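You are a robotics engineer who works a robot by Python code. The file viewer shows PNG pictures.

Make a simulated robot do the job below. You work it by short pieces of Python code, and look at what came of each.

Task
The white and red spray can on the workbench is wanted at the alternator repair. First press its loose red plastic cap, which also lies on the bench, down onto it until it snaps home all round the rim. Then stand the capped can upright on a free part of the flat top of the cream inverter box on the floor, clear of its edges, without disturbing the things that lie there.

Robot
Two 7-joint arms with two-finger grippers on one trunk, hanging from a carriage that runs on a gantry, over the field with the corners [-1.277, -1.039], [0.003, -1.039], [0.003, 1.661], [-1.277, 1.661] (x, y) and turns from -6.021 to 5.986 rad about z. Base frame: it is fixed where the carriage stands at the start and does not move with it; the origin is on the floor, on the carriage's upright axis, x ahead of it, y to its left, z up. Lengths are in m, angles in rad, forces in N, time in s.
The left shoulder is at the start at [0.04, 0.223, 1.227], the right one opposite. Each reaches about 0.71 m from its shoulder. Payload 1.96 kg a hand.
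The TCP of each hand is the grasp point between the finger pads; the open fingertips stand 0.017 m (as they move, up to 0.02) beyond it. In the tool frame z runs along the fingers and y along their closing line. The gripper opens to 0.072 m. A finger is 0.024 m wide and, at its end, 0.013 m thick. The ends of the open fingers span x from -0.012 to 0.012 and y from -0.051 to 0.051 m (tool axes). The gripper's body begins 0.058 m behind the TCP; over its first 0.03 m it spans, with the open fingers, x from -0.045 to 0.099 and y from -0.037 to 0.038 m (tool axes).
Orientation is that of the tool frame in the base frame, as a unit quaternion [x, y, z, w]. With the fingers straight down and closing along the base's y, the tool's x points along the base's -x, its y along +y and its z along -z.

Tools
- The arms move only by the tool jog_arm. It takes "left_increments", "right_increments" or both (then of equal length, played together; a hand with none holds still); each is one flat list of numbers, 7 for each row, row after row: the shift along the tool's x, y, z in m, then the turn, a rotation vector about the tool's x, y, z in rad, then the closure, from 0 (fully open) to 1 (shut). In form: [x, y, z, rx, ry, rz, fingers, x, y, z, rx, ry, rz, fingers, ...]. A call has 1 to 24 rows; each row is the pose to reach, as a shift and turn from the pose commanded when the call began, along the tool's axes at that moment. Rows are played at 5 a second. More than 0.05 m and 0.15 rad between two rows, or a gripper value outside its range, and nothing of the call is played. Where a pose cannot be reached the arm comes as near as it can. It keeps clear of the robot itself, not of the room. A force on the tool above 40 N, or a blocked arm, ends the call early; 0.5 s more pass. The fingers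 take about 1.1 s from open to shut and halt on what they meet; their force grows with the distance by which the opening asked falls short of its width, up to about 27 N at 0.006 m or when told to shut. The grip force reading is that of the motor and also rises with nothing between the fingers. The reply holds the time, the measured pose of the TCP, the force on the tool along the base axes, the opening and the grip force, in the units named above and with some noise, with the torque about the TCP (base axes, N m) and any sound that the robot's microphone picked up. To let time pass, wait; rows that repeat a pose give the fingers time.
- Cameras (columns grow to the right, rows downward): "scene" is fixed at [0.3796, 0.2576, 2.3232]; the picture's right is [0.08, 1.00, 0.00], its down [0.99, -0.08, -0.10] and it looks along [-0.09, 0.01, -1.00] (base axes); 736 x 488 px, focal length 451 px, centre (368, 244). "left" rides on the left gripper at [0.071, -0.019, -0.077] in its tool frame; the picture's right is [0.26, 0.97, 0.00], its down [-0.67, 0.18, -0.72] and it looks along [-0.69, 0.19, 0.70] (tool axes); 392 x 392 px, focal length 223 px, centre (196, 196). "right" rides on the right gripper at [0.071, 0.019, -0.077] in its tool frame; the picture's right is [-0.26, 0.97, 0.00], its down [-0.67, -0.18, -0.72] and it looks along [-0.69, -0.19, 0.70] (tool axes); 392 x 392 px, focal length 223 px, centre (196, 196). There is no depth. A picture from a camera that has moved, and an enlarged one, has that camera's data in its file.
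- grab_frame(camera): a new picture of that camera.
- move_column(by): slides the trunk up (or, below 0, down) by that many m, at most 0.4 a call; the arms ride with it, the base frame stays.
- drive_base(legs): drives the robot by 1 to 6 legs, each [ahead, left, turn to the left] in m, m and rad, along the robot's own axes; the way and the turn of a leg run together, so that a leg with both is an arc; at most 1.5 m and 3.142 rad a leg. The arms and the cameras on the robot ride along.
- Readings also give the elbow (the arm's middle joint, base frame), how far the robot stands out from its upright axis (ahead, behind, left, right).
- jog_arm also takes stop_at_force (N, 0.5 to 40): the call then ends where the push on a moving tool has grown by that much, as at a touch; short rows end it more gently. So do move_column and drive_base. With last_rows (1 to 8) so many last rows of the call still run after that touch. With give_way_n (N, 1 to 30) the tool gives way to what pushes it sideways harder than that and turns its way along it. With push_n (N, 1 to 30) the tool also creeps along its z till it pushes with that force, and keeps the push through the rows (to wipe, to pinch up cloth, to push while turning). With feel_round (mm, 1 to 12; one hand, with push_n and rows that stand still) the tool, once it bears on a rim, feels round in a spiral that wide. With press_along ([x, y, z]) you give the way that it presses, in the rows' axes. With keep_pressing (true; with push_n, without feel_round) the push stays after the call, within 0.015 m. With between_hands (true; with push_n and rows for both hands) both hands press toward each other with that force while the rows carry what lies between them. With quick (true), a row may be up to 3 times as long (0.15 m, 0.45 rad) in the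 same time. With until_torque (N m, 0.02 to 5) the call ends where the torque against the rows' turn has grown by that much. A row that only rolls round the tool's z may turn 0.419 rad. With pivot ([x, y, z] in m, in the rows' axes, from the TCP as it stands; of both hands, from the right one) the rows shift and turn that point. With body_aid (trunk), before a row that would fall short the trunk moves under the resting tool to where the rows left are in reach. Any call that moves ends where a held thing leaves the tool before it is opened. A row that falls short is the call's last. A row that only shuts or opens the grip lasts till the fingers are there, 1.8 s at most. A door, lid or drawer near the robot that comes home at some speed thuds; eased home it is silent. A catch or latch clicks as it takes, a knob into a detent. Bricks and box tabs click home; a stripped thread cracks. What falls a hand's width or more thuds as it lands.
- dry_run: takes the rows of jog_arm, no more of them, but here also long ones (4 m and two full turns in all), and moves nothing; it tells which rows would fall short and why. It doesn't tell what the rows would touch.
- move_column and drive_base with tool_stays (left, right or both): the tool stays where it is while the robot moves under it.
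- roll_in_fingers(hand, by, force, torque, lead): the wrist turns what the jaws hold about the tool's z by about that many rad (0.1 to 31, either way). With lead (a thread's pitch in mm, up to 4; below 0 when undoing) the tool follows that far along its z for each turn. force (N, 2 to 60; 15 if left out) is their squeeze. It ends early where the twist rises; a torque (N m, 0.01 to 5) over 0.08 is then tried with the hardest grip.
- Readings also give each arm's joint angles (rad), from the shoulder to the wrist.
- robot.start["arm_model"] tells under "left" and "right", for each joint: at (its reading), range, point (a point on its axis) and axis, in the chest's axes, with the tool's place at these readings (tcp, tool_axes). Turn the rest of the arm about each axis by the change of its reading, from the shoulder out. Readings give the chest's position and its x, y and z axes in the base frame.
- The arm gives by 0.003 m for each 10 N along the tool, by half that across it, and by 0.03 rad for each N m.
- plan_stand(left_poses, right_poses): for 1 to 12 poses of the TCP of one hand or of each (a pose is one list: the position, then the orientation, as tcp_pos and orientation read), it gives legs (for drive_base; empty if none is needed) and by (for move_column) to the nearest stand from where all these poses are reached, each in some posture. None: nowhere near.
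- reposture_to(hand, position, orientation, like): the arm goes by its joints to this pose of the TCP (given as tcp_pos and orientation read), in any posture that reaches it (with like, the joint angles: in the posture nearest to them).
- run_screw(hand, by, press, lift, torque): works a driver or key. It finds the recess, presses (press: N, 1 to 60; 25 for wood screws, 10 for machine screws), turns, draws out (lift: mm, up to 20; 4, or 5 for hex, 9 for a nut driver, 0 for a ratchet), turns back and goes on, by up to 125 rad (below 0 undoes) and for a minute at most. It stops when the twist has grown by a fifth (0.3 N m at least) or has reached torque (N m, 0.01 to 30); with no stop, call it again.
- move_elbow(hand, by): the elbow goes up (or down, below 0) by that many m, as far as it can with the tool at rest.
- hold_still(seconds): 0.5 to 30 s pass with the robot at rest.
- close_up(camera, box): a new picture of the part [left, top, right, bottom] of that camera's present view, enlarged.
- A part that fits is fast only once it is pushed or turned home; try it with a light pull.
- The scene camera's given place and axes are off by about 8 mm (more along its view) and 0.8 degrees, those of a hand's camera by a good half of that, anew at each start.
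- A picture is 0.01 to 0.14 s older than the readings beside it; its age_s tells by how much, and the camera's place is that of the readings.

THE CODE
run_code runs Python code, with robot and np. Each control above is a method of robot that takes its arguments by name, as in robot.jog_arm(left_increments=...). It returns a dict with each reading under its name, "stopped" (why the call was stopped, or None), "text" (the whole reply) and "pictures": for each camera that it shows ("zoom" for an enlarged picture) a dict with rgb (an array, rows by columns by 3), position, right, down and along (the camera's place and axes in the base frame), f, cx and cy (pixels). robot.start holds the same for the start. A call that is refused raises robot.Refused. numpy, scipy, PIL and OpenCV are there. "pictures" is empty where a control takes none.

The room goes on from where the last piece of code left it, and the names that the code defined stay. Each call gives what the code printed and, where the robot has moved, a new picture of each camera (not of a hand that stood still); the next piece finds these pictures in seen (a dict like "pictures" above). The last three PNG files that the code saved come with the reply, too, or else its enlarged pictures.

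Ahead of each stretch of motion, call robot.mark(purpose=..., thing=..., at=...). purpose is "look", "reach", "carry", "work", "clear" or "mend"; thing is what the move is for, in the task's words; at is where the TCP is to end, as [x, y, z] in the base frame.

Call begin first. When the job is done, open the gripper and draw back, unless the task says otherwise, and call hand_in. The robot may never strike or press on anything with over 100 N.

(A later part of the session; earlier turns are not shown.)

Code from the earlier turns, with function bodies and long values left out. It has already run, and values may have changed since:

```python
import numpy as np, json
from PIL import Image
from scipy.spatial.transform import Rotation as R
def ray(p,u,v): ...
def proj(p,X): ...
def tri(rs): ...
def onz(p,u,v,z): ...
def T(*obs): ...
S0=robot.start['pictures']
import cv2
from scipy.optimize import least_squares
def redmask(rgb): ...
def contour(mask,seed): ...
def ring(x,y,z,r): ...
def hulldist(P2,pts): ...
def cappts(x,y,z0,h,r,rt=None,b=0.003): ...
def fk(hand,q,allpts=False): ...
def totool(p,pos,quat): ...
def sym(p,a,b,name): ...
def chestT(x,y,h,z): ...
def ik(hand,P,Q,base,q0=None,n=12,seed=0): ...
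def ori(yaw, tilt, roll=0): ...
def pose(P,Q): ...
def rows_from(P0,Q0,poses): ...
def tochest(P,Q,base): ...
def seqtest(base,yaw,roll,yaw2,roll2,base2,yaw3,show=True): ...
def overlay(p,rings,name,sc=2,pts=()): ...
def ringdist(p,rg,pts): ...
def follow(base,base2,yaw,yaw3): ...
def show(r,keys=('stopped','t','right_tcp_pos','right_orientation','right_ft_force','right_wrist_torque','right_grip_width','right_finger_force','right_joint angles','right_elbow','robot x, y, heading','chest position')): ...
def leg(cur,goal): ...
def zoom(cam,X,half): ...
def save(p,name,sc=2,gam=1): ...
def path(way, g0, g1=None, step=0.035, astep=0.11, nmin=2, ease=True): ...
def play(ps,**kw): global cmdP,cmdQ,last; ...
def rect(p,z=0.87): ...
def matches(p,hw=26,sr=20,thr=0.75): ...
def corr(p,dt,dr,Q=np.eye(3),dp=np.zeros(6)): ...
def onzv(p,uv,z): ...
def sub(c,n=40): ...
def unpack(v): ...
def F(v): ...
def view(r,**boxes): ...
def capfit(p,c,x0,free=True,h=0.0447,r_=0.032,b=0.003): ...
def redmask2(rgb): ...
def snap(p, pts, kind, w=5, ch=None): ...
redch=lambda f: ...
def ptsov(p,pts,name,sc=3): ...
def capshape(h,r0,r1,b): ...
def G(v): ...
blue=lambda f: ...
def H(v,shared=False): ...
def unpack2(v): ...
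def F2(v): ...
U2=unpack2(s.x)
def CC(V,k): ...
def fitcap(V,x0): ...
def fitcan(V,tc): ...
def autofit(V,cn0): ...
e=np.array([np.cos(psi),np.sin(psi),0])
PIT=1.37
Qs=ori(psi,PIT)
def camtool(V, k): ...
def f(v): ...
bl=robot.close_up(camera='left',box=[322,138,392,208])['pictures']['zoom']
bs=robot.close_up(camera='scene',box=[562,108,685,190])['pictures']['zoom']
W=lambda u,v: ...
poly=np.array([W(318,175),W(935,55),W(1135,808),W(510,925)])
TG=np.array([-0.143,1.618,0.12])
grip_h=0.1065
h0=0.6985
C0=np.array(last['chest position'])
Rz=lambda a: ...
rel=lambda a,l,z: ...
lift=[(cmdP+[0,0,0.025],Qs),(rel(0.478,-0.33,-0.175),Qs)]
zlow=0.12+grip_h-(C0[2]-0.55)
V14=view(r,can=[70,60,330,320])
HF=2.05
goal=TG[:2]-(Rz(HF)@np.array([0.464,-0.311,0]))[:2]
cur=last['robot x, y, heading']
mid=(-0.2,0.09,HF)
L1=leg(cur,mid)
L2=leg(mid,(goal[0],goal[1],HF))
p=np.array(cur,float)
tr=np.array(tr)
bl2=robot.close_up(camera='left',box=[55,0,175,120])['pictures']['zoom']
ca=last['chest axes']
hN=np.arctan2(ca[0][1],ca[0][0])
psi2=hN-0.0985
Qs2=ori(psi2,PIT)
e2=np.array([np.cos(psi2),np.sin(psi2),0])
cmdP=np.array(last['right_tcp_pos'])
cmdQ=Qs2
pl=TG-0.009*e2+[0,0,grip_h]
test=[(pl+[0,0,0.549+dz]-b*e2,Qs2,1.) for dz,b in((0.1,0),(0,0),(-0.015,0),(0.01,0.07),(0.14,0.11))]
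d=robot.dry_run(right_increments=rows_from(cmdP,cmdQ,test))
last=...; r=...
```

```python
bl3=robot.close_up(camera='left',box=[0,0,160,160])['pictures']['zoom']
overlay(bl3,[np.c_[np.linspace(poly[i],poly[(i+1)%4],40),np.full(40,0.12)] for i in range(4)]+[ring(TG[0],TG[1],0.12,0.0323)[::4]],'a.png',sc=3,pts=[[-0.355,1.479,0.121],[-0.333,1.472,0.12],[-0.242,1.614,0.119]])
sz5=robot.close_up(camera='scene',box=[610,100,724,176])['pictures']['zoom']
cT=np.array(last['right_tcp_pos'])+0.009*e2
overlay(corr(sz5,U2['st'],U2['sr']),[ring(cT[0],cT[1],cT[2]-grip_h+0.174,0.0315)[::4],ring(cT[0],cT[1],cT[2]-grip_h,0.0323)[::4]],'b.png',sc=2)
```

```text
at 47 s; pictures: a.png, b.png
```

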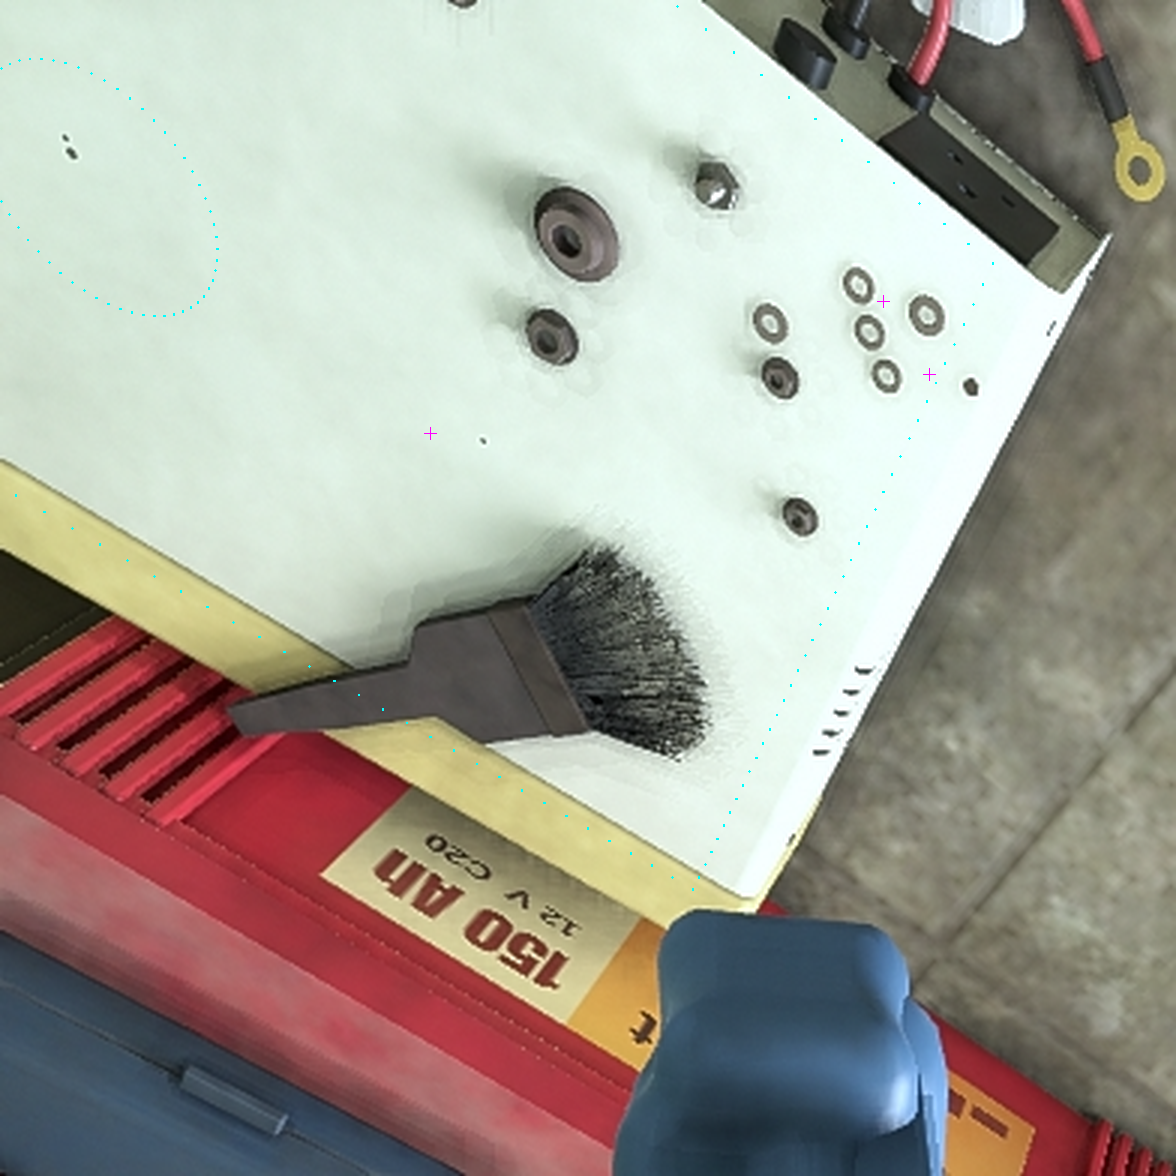

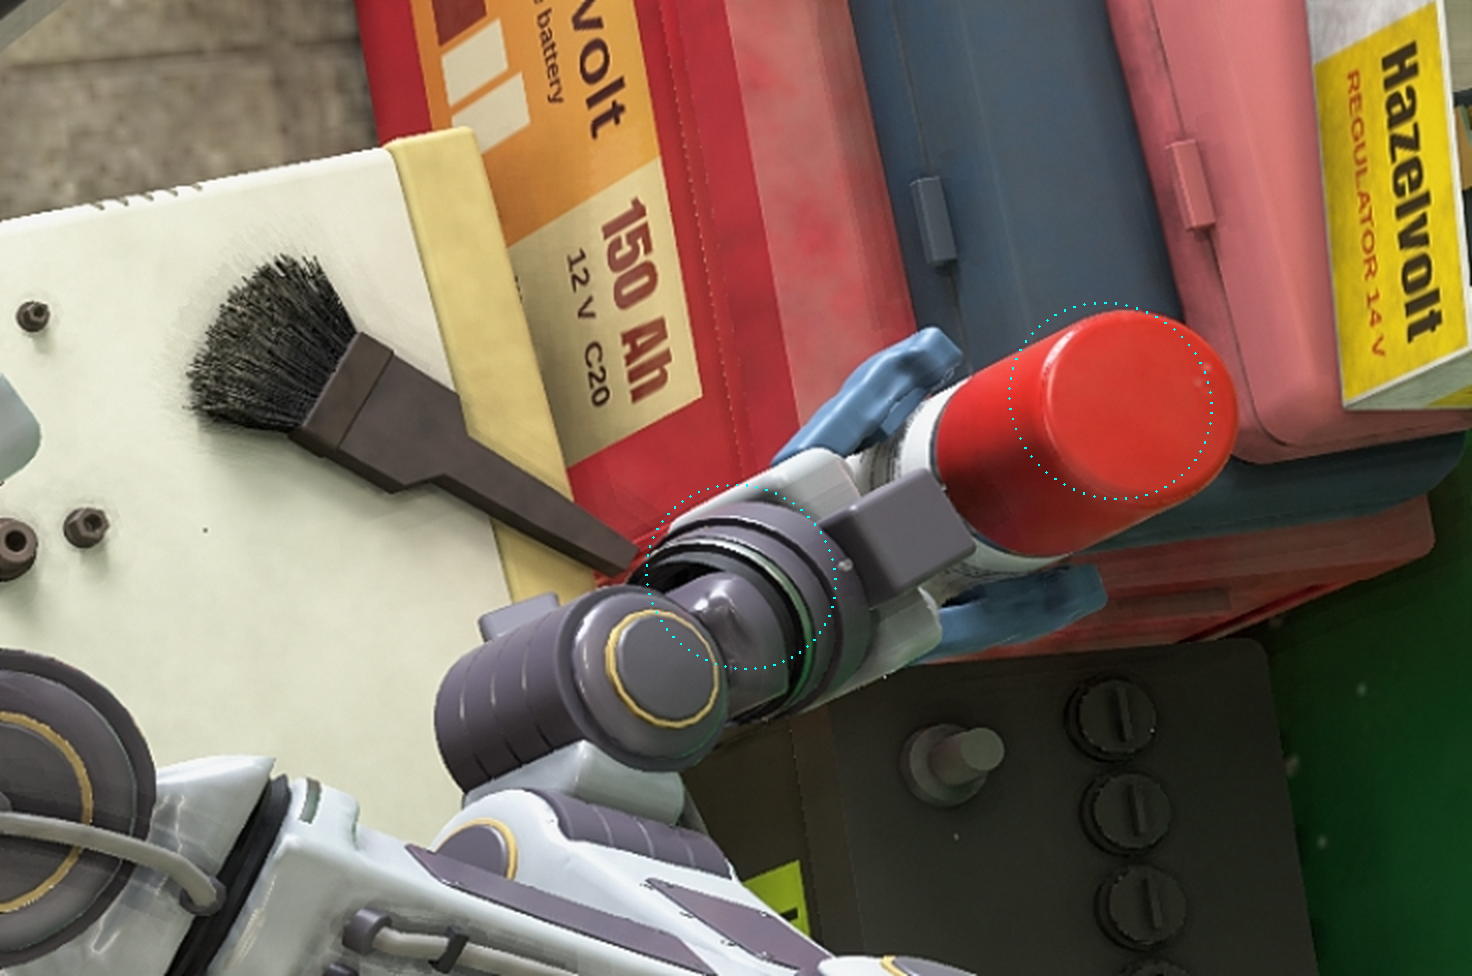

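```python
def fit_box():
    obs={'screw':[(bs,413/2,163/2),(bl,1125/3,294/3),(bl2,1017/3,187/3),(bl3,971/3,387/3)],
     'washer':[(bs,403/2,214/2),(bl,1056/3,308/3),(bl2,986/3,126/3),(bl3,926/3,315/3)],
     'speck2':[(bs,762/2,396/2),(bl,824/3,643/3),(bl2,624/3,235/3),(bl3,483/3,441/3)],
     'speck':[(bs,828/2,682/2),(bl,495/3,784/3),(bl3,72/3,154/3)]}
    Ql={id(bl):ori(0.6985,0),id(bl2):ori(hN,0),id(bl3):ori(hN,0)}
    def f(v):
        out=[v[0:3]/0.003,v[3:6]/0.006,(v[6:9]-U2['st'])/0.004,(v[9:12]-U2['sr'])/0.003]
        C=lambda p:corr(p,v[6:9],v[9:12]) if (p is bs or p is sz5) else corr(p,v[0:3],v[3:6],Ql[id(p)])
        for i,(k,ob) in enumerate(obs.items()):
            X=np.r_[v[13+2*i:15+2*i],v[12]]
            for p,u,w in ob:out.append((proj(C(p),X)-[u,w])/p['f']/0.001)
        out.append((proj(C(sz5),cT+[0,0,0.174-grip_h])-[1139/2,402/2])/sz5['f']/0.001)
        return np.concatenate(out)
    s=least_squares(f,np.r_[np.zeros(12),0.12,-0.355,1.479,-0.333,1.472,-0.242,1.614,-0.118,1.625],x_scale=0.005)
    print(np.round(s.x,4),np.std(s.fun),np.sqrt(np.diag(np.linalg.inv(s.jac.T@s.jac)))[12]);return s.x
B=fit_box();ZB=B[12];bsc=corr(bs,B[6:9],B[9:12])
poly=np.array([W(318,175),W(935,55),W(1135,808),W(510,925)]);print(np.round(poly,3))
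things=np.array([W(*a) for a in((500,597),(520,545),(575,442),(660,412),(760,298),(850,318),(935,362),(1025,385),(1130,437))])
best=max(((min(-hulldist(poly,np.array([[x,y]]))[0],np.linalg.norm(things-[x,y],axis=1).min()),x,y) for x in np.arange(-0.2,-0.05,0.002) for y in np.arange(1.5,1.68,0.002)));print(best)
```

```text
[ 0.0021 -0.0017 -0.0002  0.0055  0.0005 -0.004   0.0029 -0.0055  0.0059 -0.      0.0023 -0.0004  0.1044 -0.3615  1.4788 -0.3393  1.4716 -0.2484
  1.6135 -0.123   1.6246] 0.3164488727673719 0.004361549540738645
[[-0.36   1.438]
 [-0.391  1.708]
 [-0.057  1.746]
 [-0.029  1.476]]
(np.float64(0.1067417586966813), np.float64(-0.15399999999999997), np.float64(1.6260000000000001))
at 47 s; pictures: none, as the robot has not moved
```

```python
cmdP=np.array(last['right_tcp_pos']);cmdQ=Qs2
base=(last['chest position'][0],last['chest position'][1],hN,last['chest position'][2])
for T2 in([-0.15,1.622],[-0.145,1.61],[-0.14,1.60]):
    pl=np.r_[T2,0.105+grip_h]-0.009*e2
    test=[(pl+[0,0,dz],Qs2,1.) for dz in(0.15,0.04,0,-0.01,-0.02)]
    print(T2,robot.dry_run(right_increments=rows_from(cmdP,cmdQ,test))['text'],'edge',-hulldist(poly,np.array([T2]))[0],'things',np.linalg.norm(things-T2,axis=1).min())
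    q=last['right_joint angles']
    for P,Q,_ in test:er,q=ik('right',P,Q,base,q0=q,n=1)[0]
    print(round(er,4),np.round(q,2))
```

```text
[-0.15, 1.622] right hand would fall short: row 5 (row 5: the arm is stretched; short by 0.005 m and 0.0 rad; no clear posture reaches the last pose from here; it does with the tool turned by [-0.489, -0.209, 0.0] rad about the base axes; with body_aid the robot looks for a place from which the rows are in reach) edge 0.10489858959254292 things 0.1081523848185049
0.0027 [ 0.66  0.14 -0.01  0.21 -0.01  0.91  0.11]
[-0.145, 1.61] every row is in reach edge 0.10116647247063852 things 0.1074634269049798
0.0001 [ 0.62  0.21  0.23  0.22 -0.35  0.91 -0.29]
[-0.14, 1.6] every row is in reach edge 0.09722751027625434 things 0.10888644411690489
0.0 [ 0.6   0.25  0.37  0.26 -0.55  0.88 -0.53]
at 47 s; pictures: scene
```

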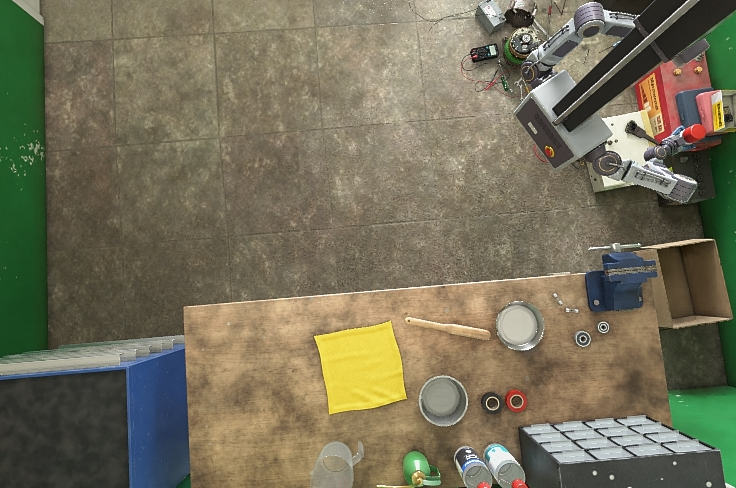

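```python
pl=np.array([-0.142,1.602,0.105+grip_h])-0.009*e2
robot.mark(purpose="carry",thing="capped spray can",at=pl.tolist())
r=play(path([(pl+[0,0,0.11],Qs2),(pl+[0,0,0.03],Qs2)],1.0,step=0.03))
if not r['stopped']:
    r=play([(pl+[0,0,0.03-0.003*k],Qs2,1.0) for k in range(1,17)],stop_at_force=3.5)
    cmdQ=Qs2
V15=view(r,can=[70,60,330,320]);save(V15['can'],'a.png',2)
sz6=robot.close_up(camera='scene',box=[575,105,689,191])['pictures']['zoom'];save(sz6,'b.png',2)
bl4=robot.close_up(camera='left',box=[0,0,160,160])['pictures']['zoom'];save(bl4,'c.png',2)
```

```text
t: 49.8
right_tcp_pos: [-0.1369, 1.595, 0.2406]
right_orientation: [0.647, -0.425, -0.529, -0.347]
right_ft_force: [0.2, -0.2, -3.2]
right_wrist_torque: [0.01, 0.01, 0.01]
right_grip_width: 0.0682
right_finger_force: 25.0
right_joint angles: [0.859, 0.469, 0.501, 0.843, -0.979, 0.922, -1.114]
right_elbow: [0.0038, 1.3747, 0.5064]
right joints allow a turn about the tool's z of: [5.411, -5.76]
robot x, y, heading: [-0.1811, 1.0331, 2.077]
chest position: [-0.1834, 1.0352, 0.6803]
t: 51.9
right_tcp_pos: [-0.1381, 1.5943, 0.2236]
right_orientation: [0.648, -0.425, -0.529, -0.346]
right_ft_force: [0.1, -0.5, -1.9]
right_wrist_torque: [-0.06, 0.0, -0.01]
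right_grip_width: 0.0682
right_finger_force: 24.9
right_joint angles: [0.789, 0.421, 0.522, 0.703, -0.904, 0.899, -1.021]
right_elbow: [-0.0015, 1.3588, 0.4925]
right joints allow a turn about the tool's z of: [5.411, -5.76]
robot x, y, heading: [-0.1811, 1.0331, 2.077]
chest position: [-0.1837, 1.0351, 0.6801]
stopped in row 8 (right hand): the force on the tool changed by as much as was asked; the commanded pose now lies on the row's line, as far along as the tool got
at 52 s; pictures: scene, right, a.png, b.png, c.png
```

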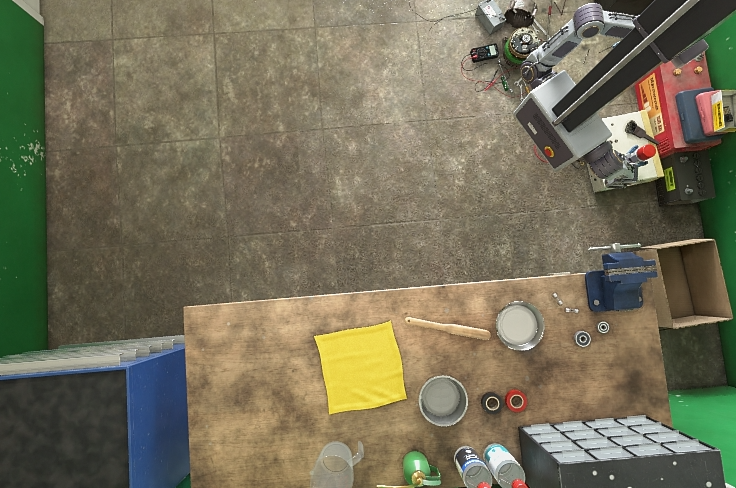

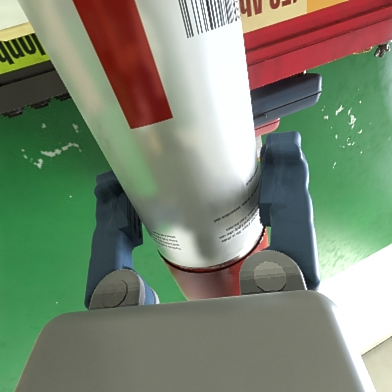

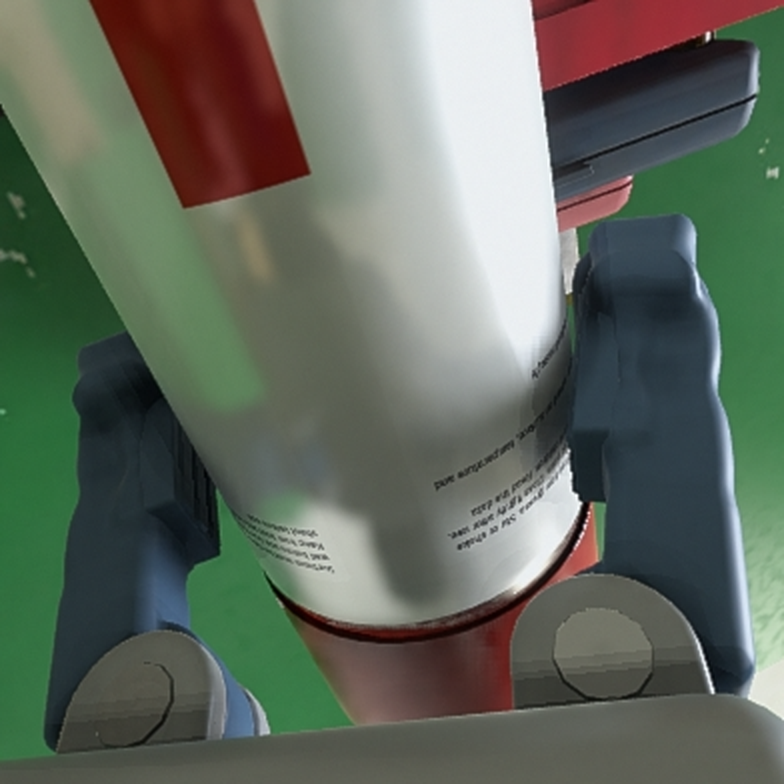

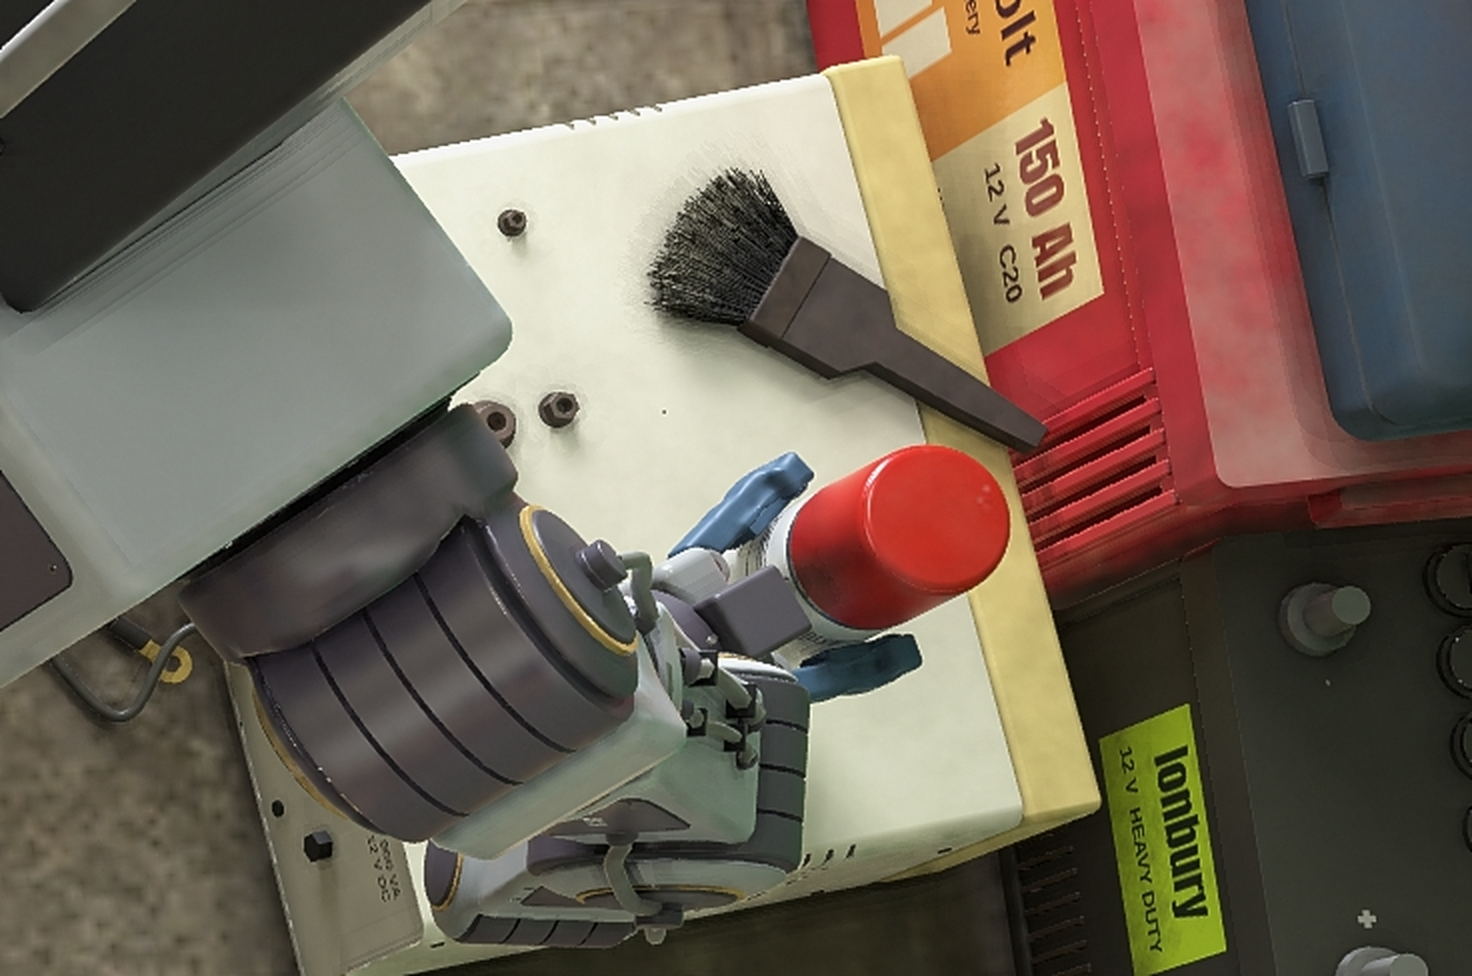

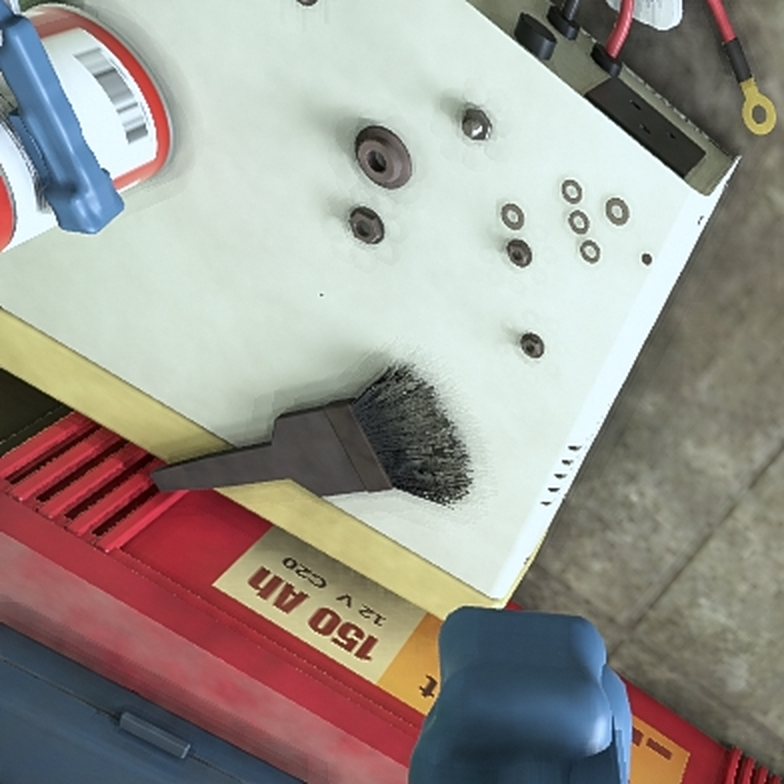

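```python
robot.mark(purpose="carry",thing="capped spray can",at=(cmdP-[0,0,0.002]).tolist())
s0=cmdP-[0,0,0.002]
r=play([(s0,Qs2,1.0)]*4)
back=[(s0-0.03*e2+[0,0,0.004],Qs2),(s0-0.062*e2+[0,0,0.02],Qs2),(s0-0.09*e2+[0,0,0.07],Qs2),(s0-0.11*e2+[0,0,0.15],Qs2)]
psb=path(back,0.0,step=0.02)
print(robot.dry_run(right_increments=rows_from(cmdP,cmdQ,psb))['text'])
if r['right_mean force'][2]>-1.2 and not r['stopped']:
    robot.mark(purpose="clear",thing="capped spray can",at=back[-1][0].tolist())
    r=play([(s0,Qs2,0.0)])
    V16=view(r,can=[70,60,330,320]);save(V16['can'],'a.png',2)
```

```text
t: 52.7
right_tcp_pos: [-0.1372, 1.5913, 0.2228]
right_orientation: [0.645, -0.425, -0.531, -0.348]
right_ft_force: [1.2, -1.0, 3.7]
right_mean force: [0.74, -1.18, 2.11]
right_wrist_torque: [0.04, 0.07, 0.0]
right_grip_width: 0.0682
right_finger_force: 24.4
right_joint angles: [0.777, 0.414, 0.522, 0.682, -0.902, 0.899, -1.009]
right_elbow: [-0.0003, 1.3596, 0.4912]
right joints allow a turn about the tool's z of: [5.411, -5.76]
robot x, y, heading: [-0.1811, 1.0331, 2.077]
chest position: [-0.1833, 1.0351, 0.6803]
every row is in reach
t: 53.7
right_tcp_pos: [-0.1374, 1.5935, 0.2234]
right_orientation: [0.647, -0.426, -0.53, -0.347]
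right_ft_force: [1.1, 0.6, 1.2]
right_mean force: [-0.38, -0.43, -1.03]
right_wrist_torque: [0.04, 0.08, 0.02]
right_grip_width: 0.0719
right_finger_force: 0.1
right_joint angles: [0.78, 0.417, 0.52, 0.686, -0.902, 0.897, -1.009]
right_elbow: [-0.0033, 1.3563, 0.4889]
right joints allow a turn about the tool's z of: [5.411, -5.76]
robot x, y, heading: [-0.1811, 1.0331, 2.077]
chest position: [-0.1832, 1.0352, 0.6803]
at 54 s; pictures: scene, right, a.png
```

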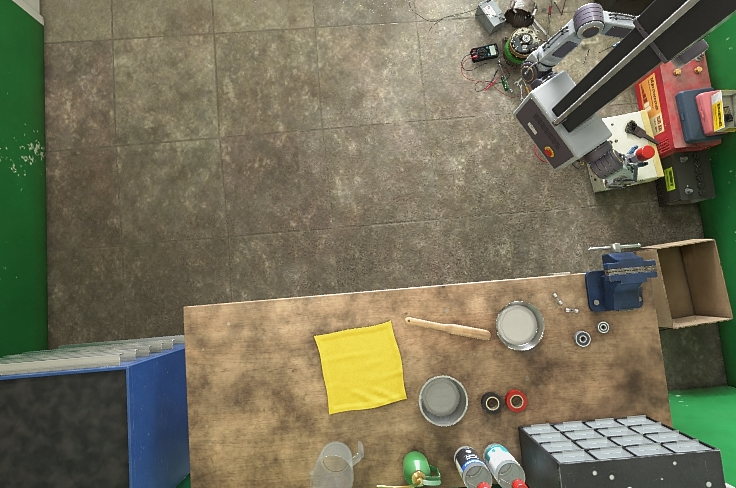

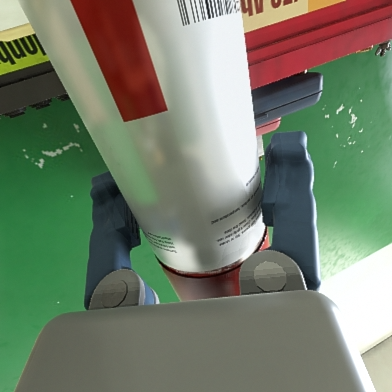

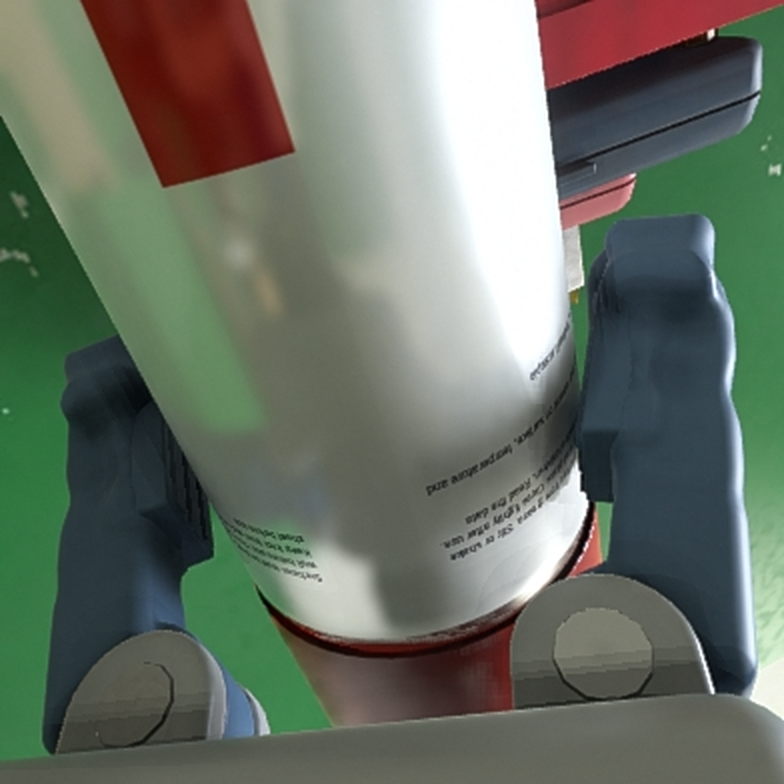

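```python
robot.mark(purpose="clear",thing="capped spray can",at=back[-1][0].tolist())
r=play(psb)
sz7=robot.close_up(camera='scene',box=[562,108,685,190])['pictures']['zoom'];save(sz7,'a.png',2)
bl5=robot.close_up(camera='left',box=[0,0,160,160])['pictures']['zoom'];save(bl5,'b.png',3)
```

```text
t: 56.9
right_tcp_pos: [-0.094, 1.4916, 0.3741]
right_orientation: [0.65, -0.426, -0.527, -0.346]
right_ft_force: [-0.1, 0.3, -0.5]
right_wrist_torque: [0.0, 0.02, 0.03]
right_grip_width: 0.0719
right_finger_force: 0.0
right_joint angles: [0.468, 1.082, 1.319, 1.995, -1.443, 0.487, -2.414]
right_elbow: [0.1524, 1.3395, 0.5472]
right joints allow a turn about the tool's z of: [5.411, -0.524]
robot x, y, heading: [-0.1811, 1.0331, 2.077]
chest position: [-0.1835, 1.0353, 0.6801]
at 57 s; pictures: scene, right, a.png, b.png
```

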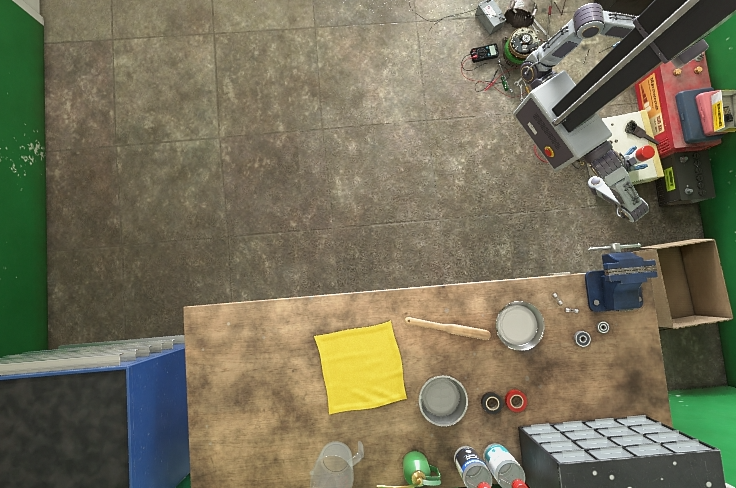

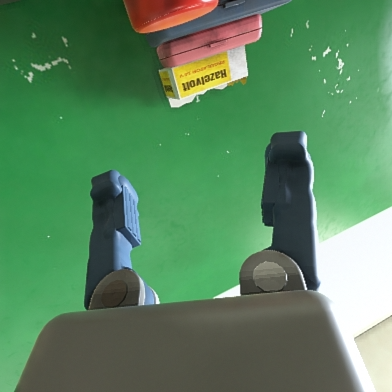

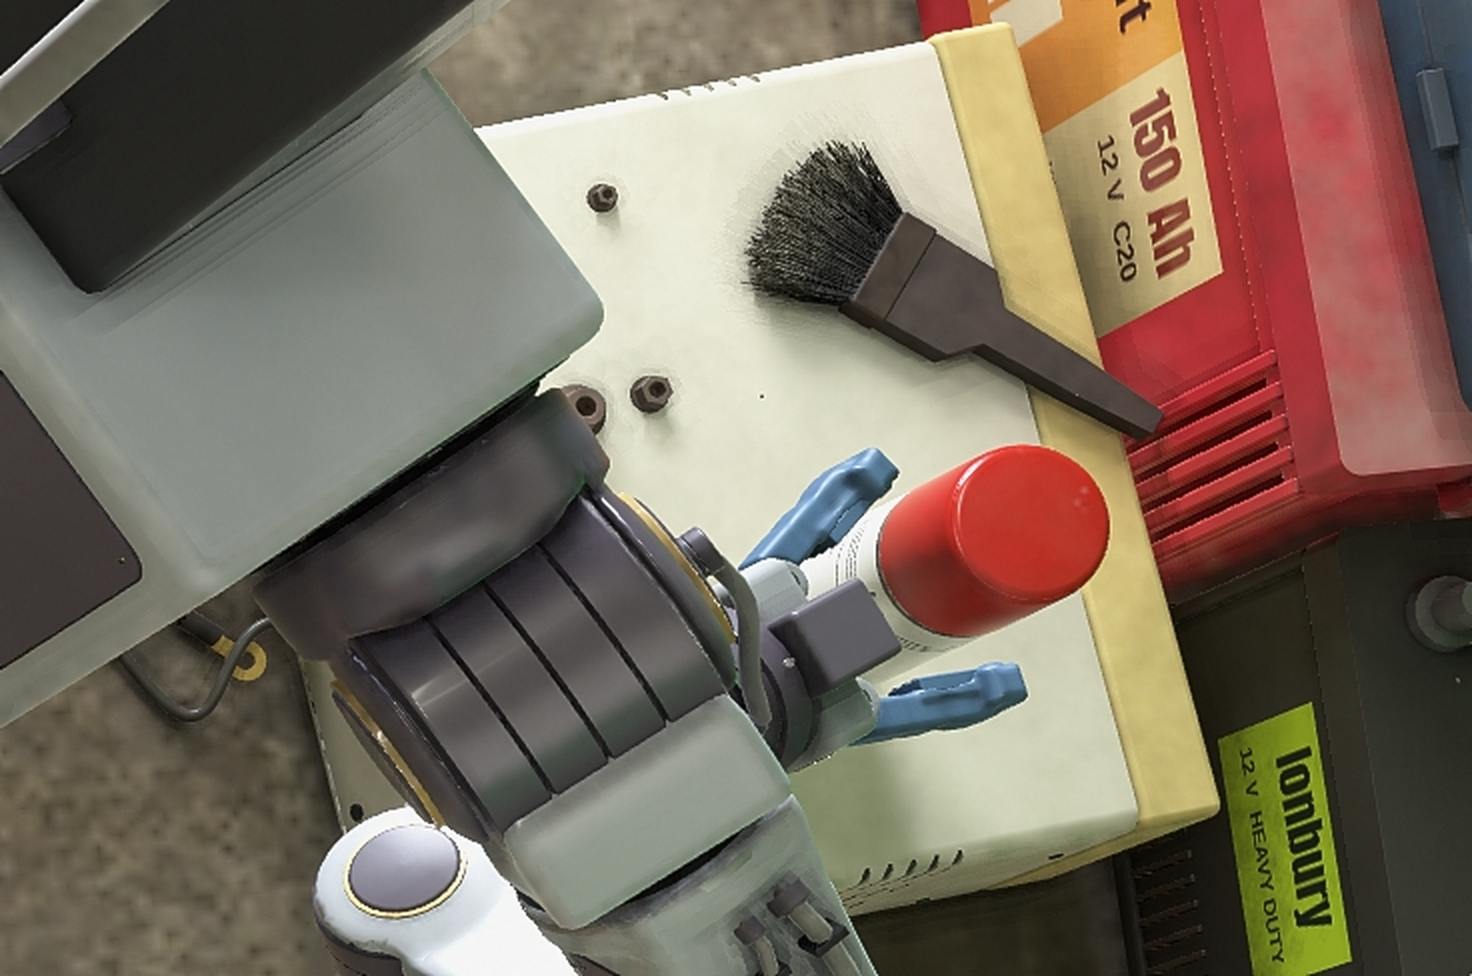

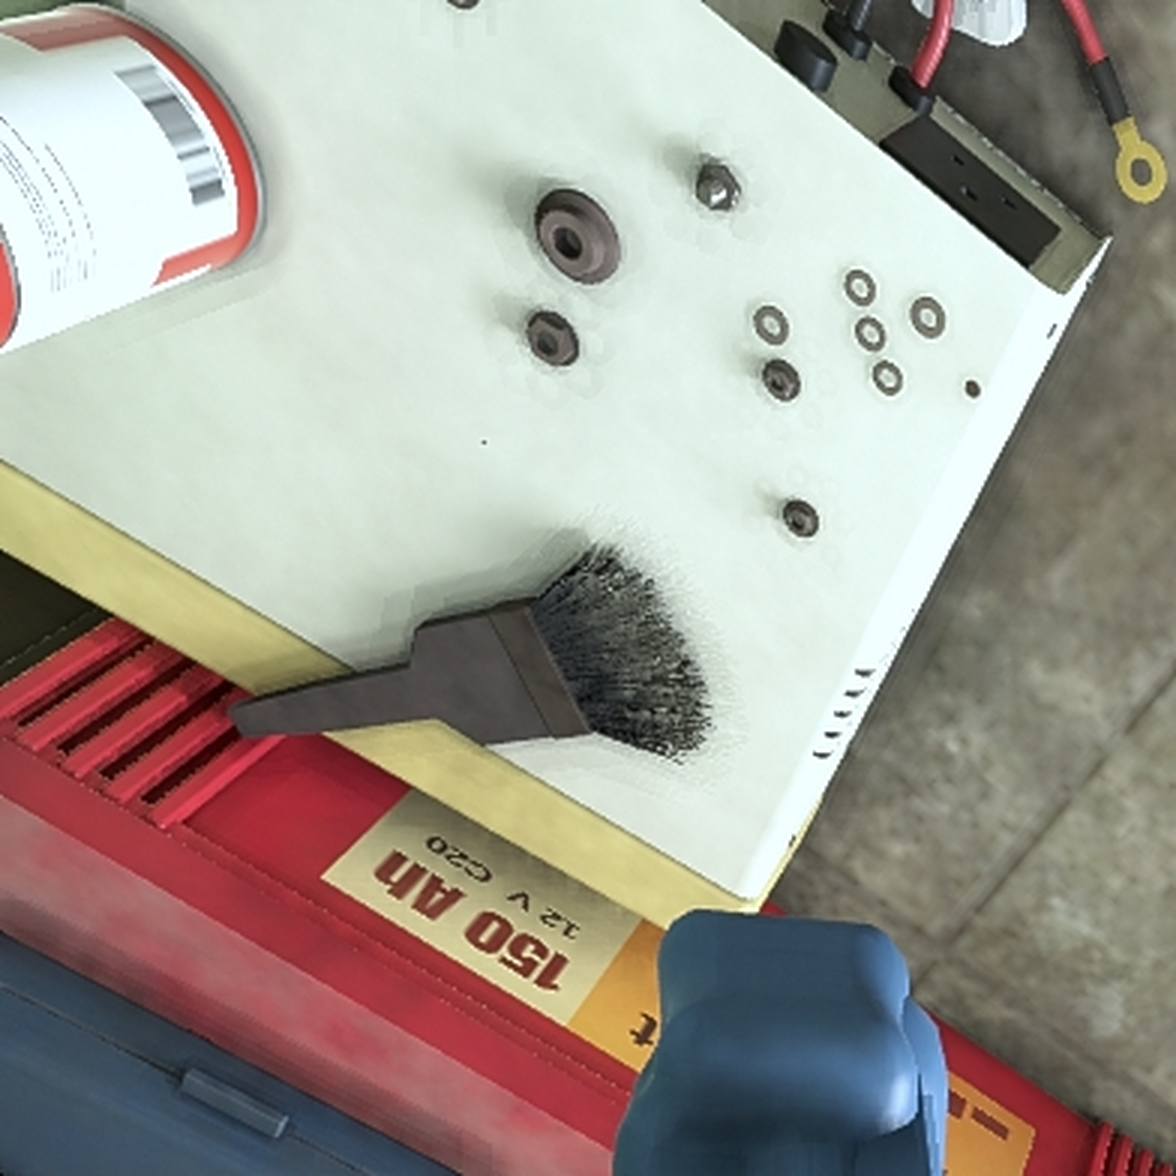

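```python
ZB=0.117
poly=np.array([W(318,175),W(935,55),W(1135,808),W(510,925)])
things=np.array([W(*a) for a in((500,597),(520,545),(575,442),(660,412),(760,298),(850,318),(935,362),(1025,385),(1130,437))])
c=onz(corr(sz7,B[6:9],B[9:12]),1030/2,522/2,ZB+0.174)
print('can at',np.round(c,3),'wall to nearest edge',-hulldist(poly,c[None,:2])[0]-0.0323,'wall to nearest part',np.linalg.norm(things-c[:2],axis=1).min()-0.0323,'TCP to cap top',np.linalg.norm(np.array(last['right_tcp_pos'])-c))
now=robot.grab_frame(camera='scene')['pictures']['scene']['rgb'].astype(float);a0=S0['scene']['rgb'].astype(float)
dif=cv2.GaussianBlur(np.abs(now*a0.mean()/now.mean()-a0).mean(2),(0,0),1)
Image.fromarray(np.clip(dif*4,0,255).astype(np.uint8)).resize((1472,976)).save('a.png')
```

```text
can at [-0.136  1.596  0.291] wall to nearest edge 0.06330707067659719 wall to nearest part 0.07777417800454173 TCP to cap top 0.14022470681788027
at 57 s; pictures: a.png
```

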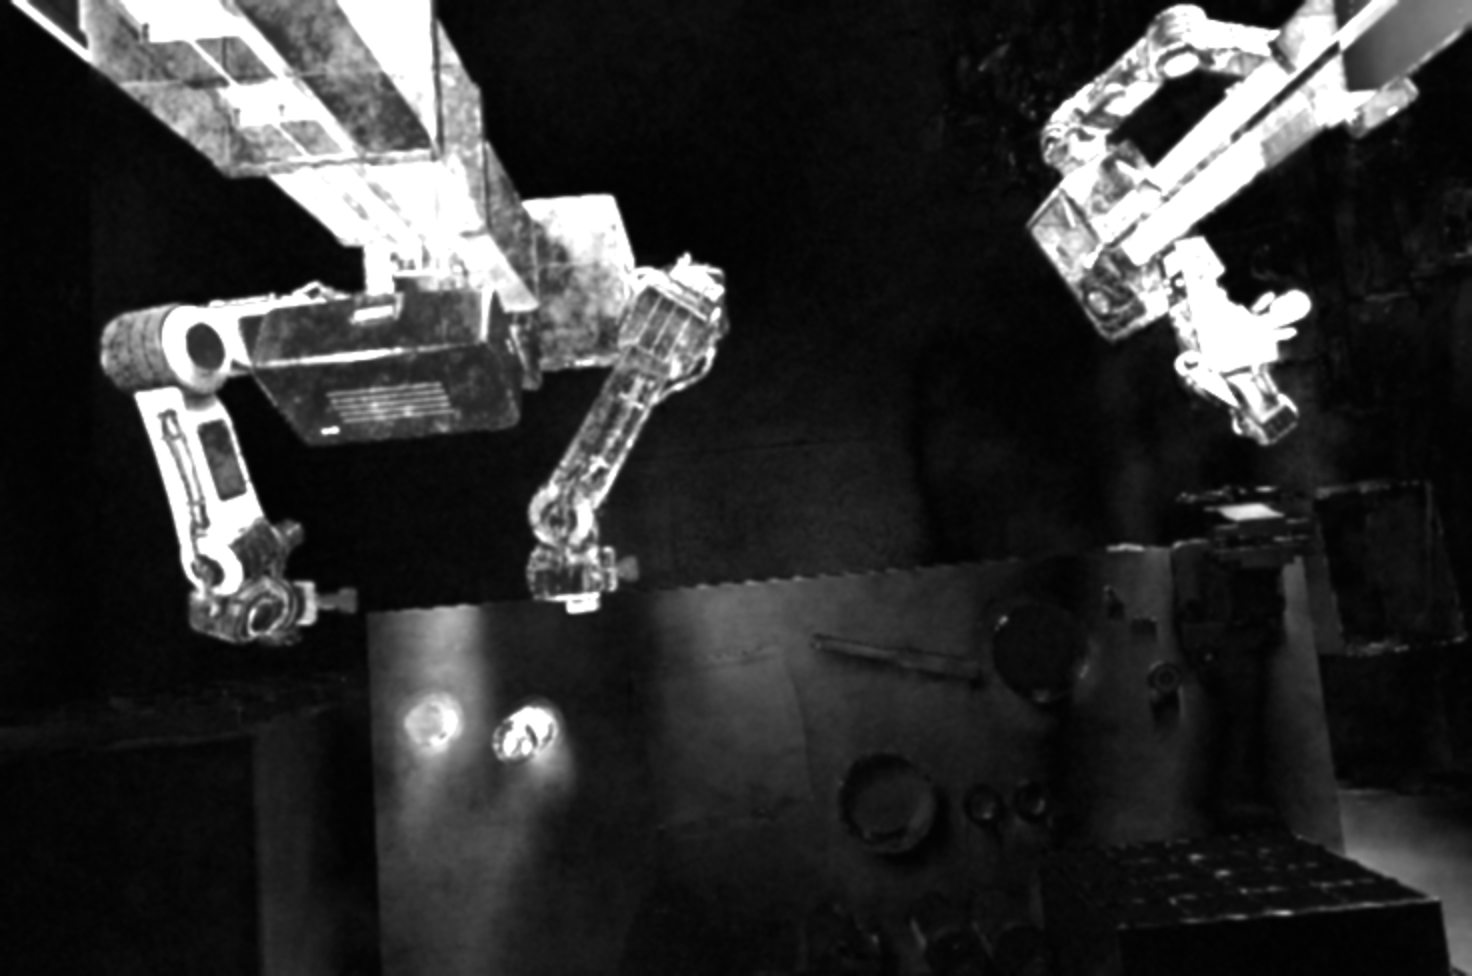

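Request:
hand_in()

```text
Handed in.
```

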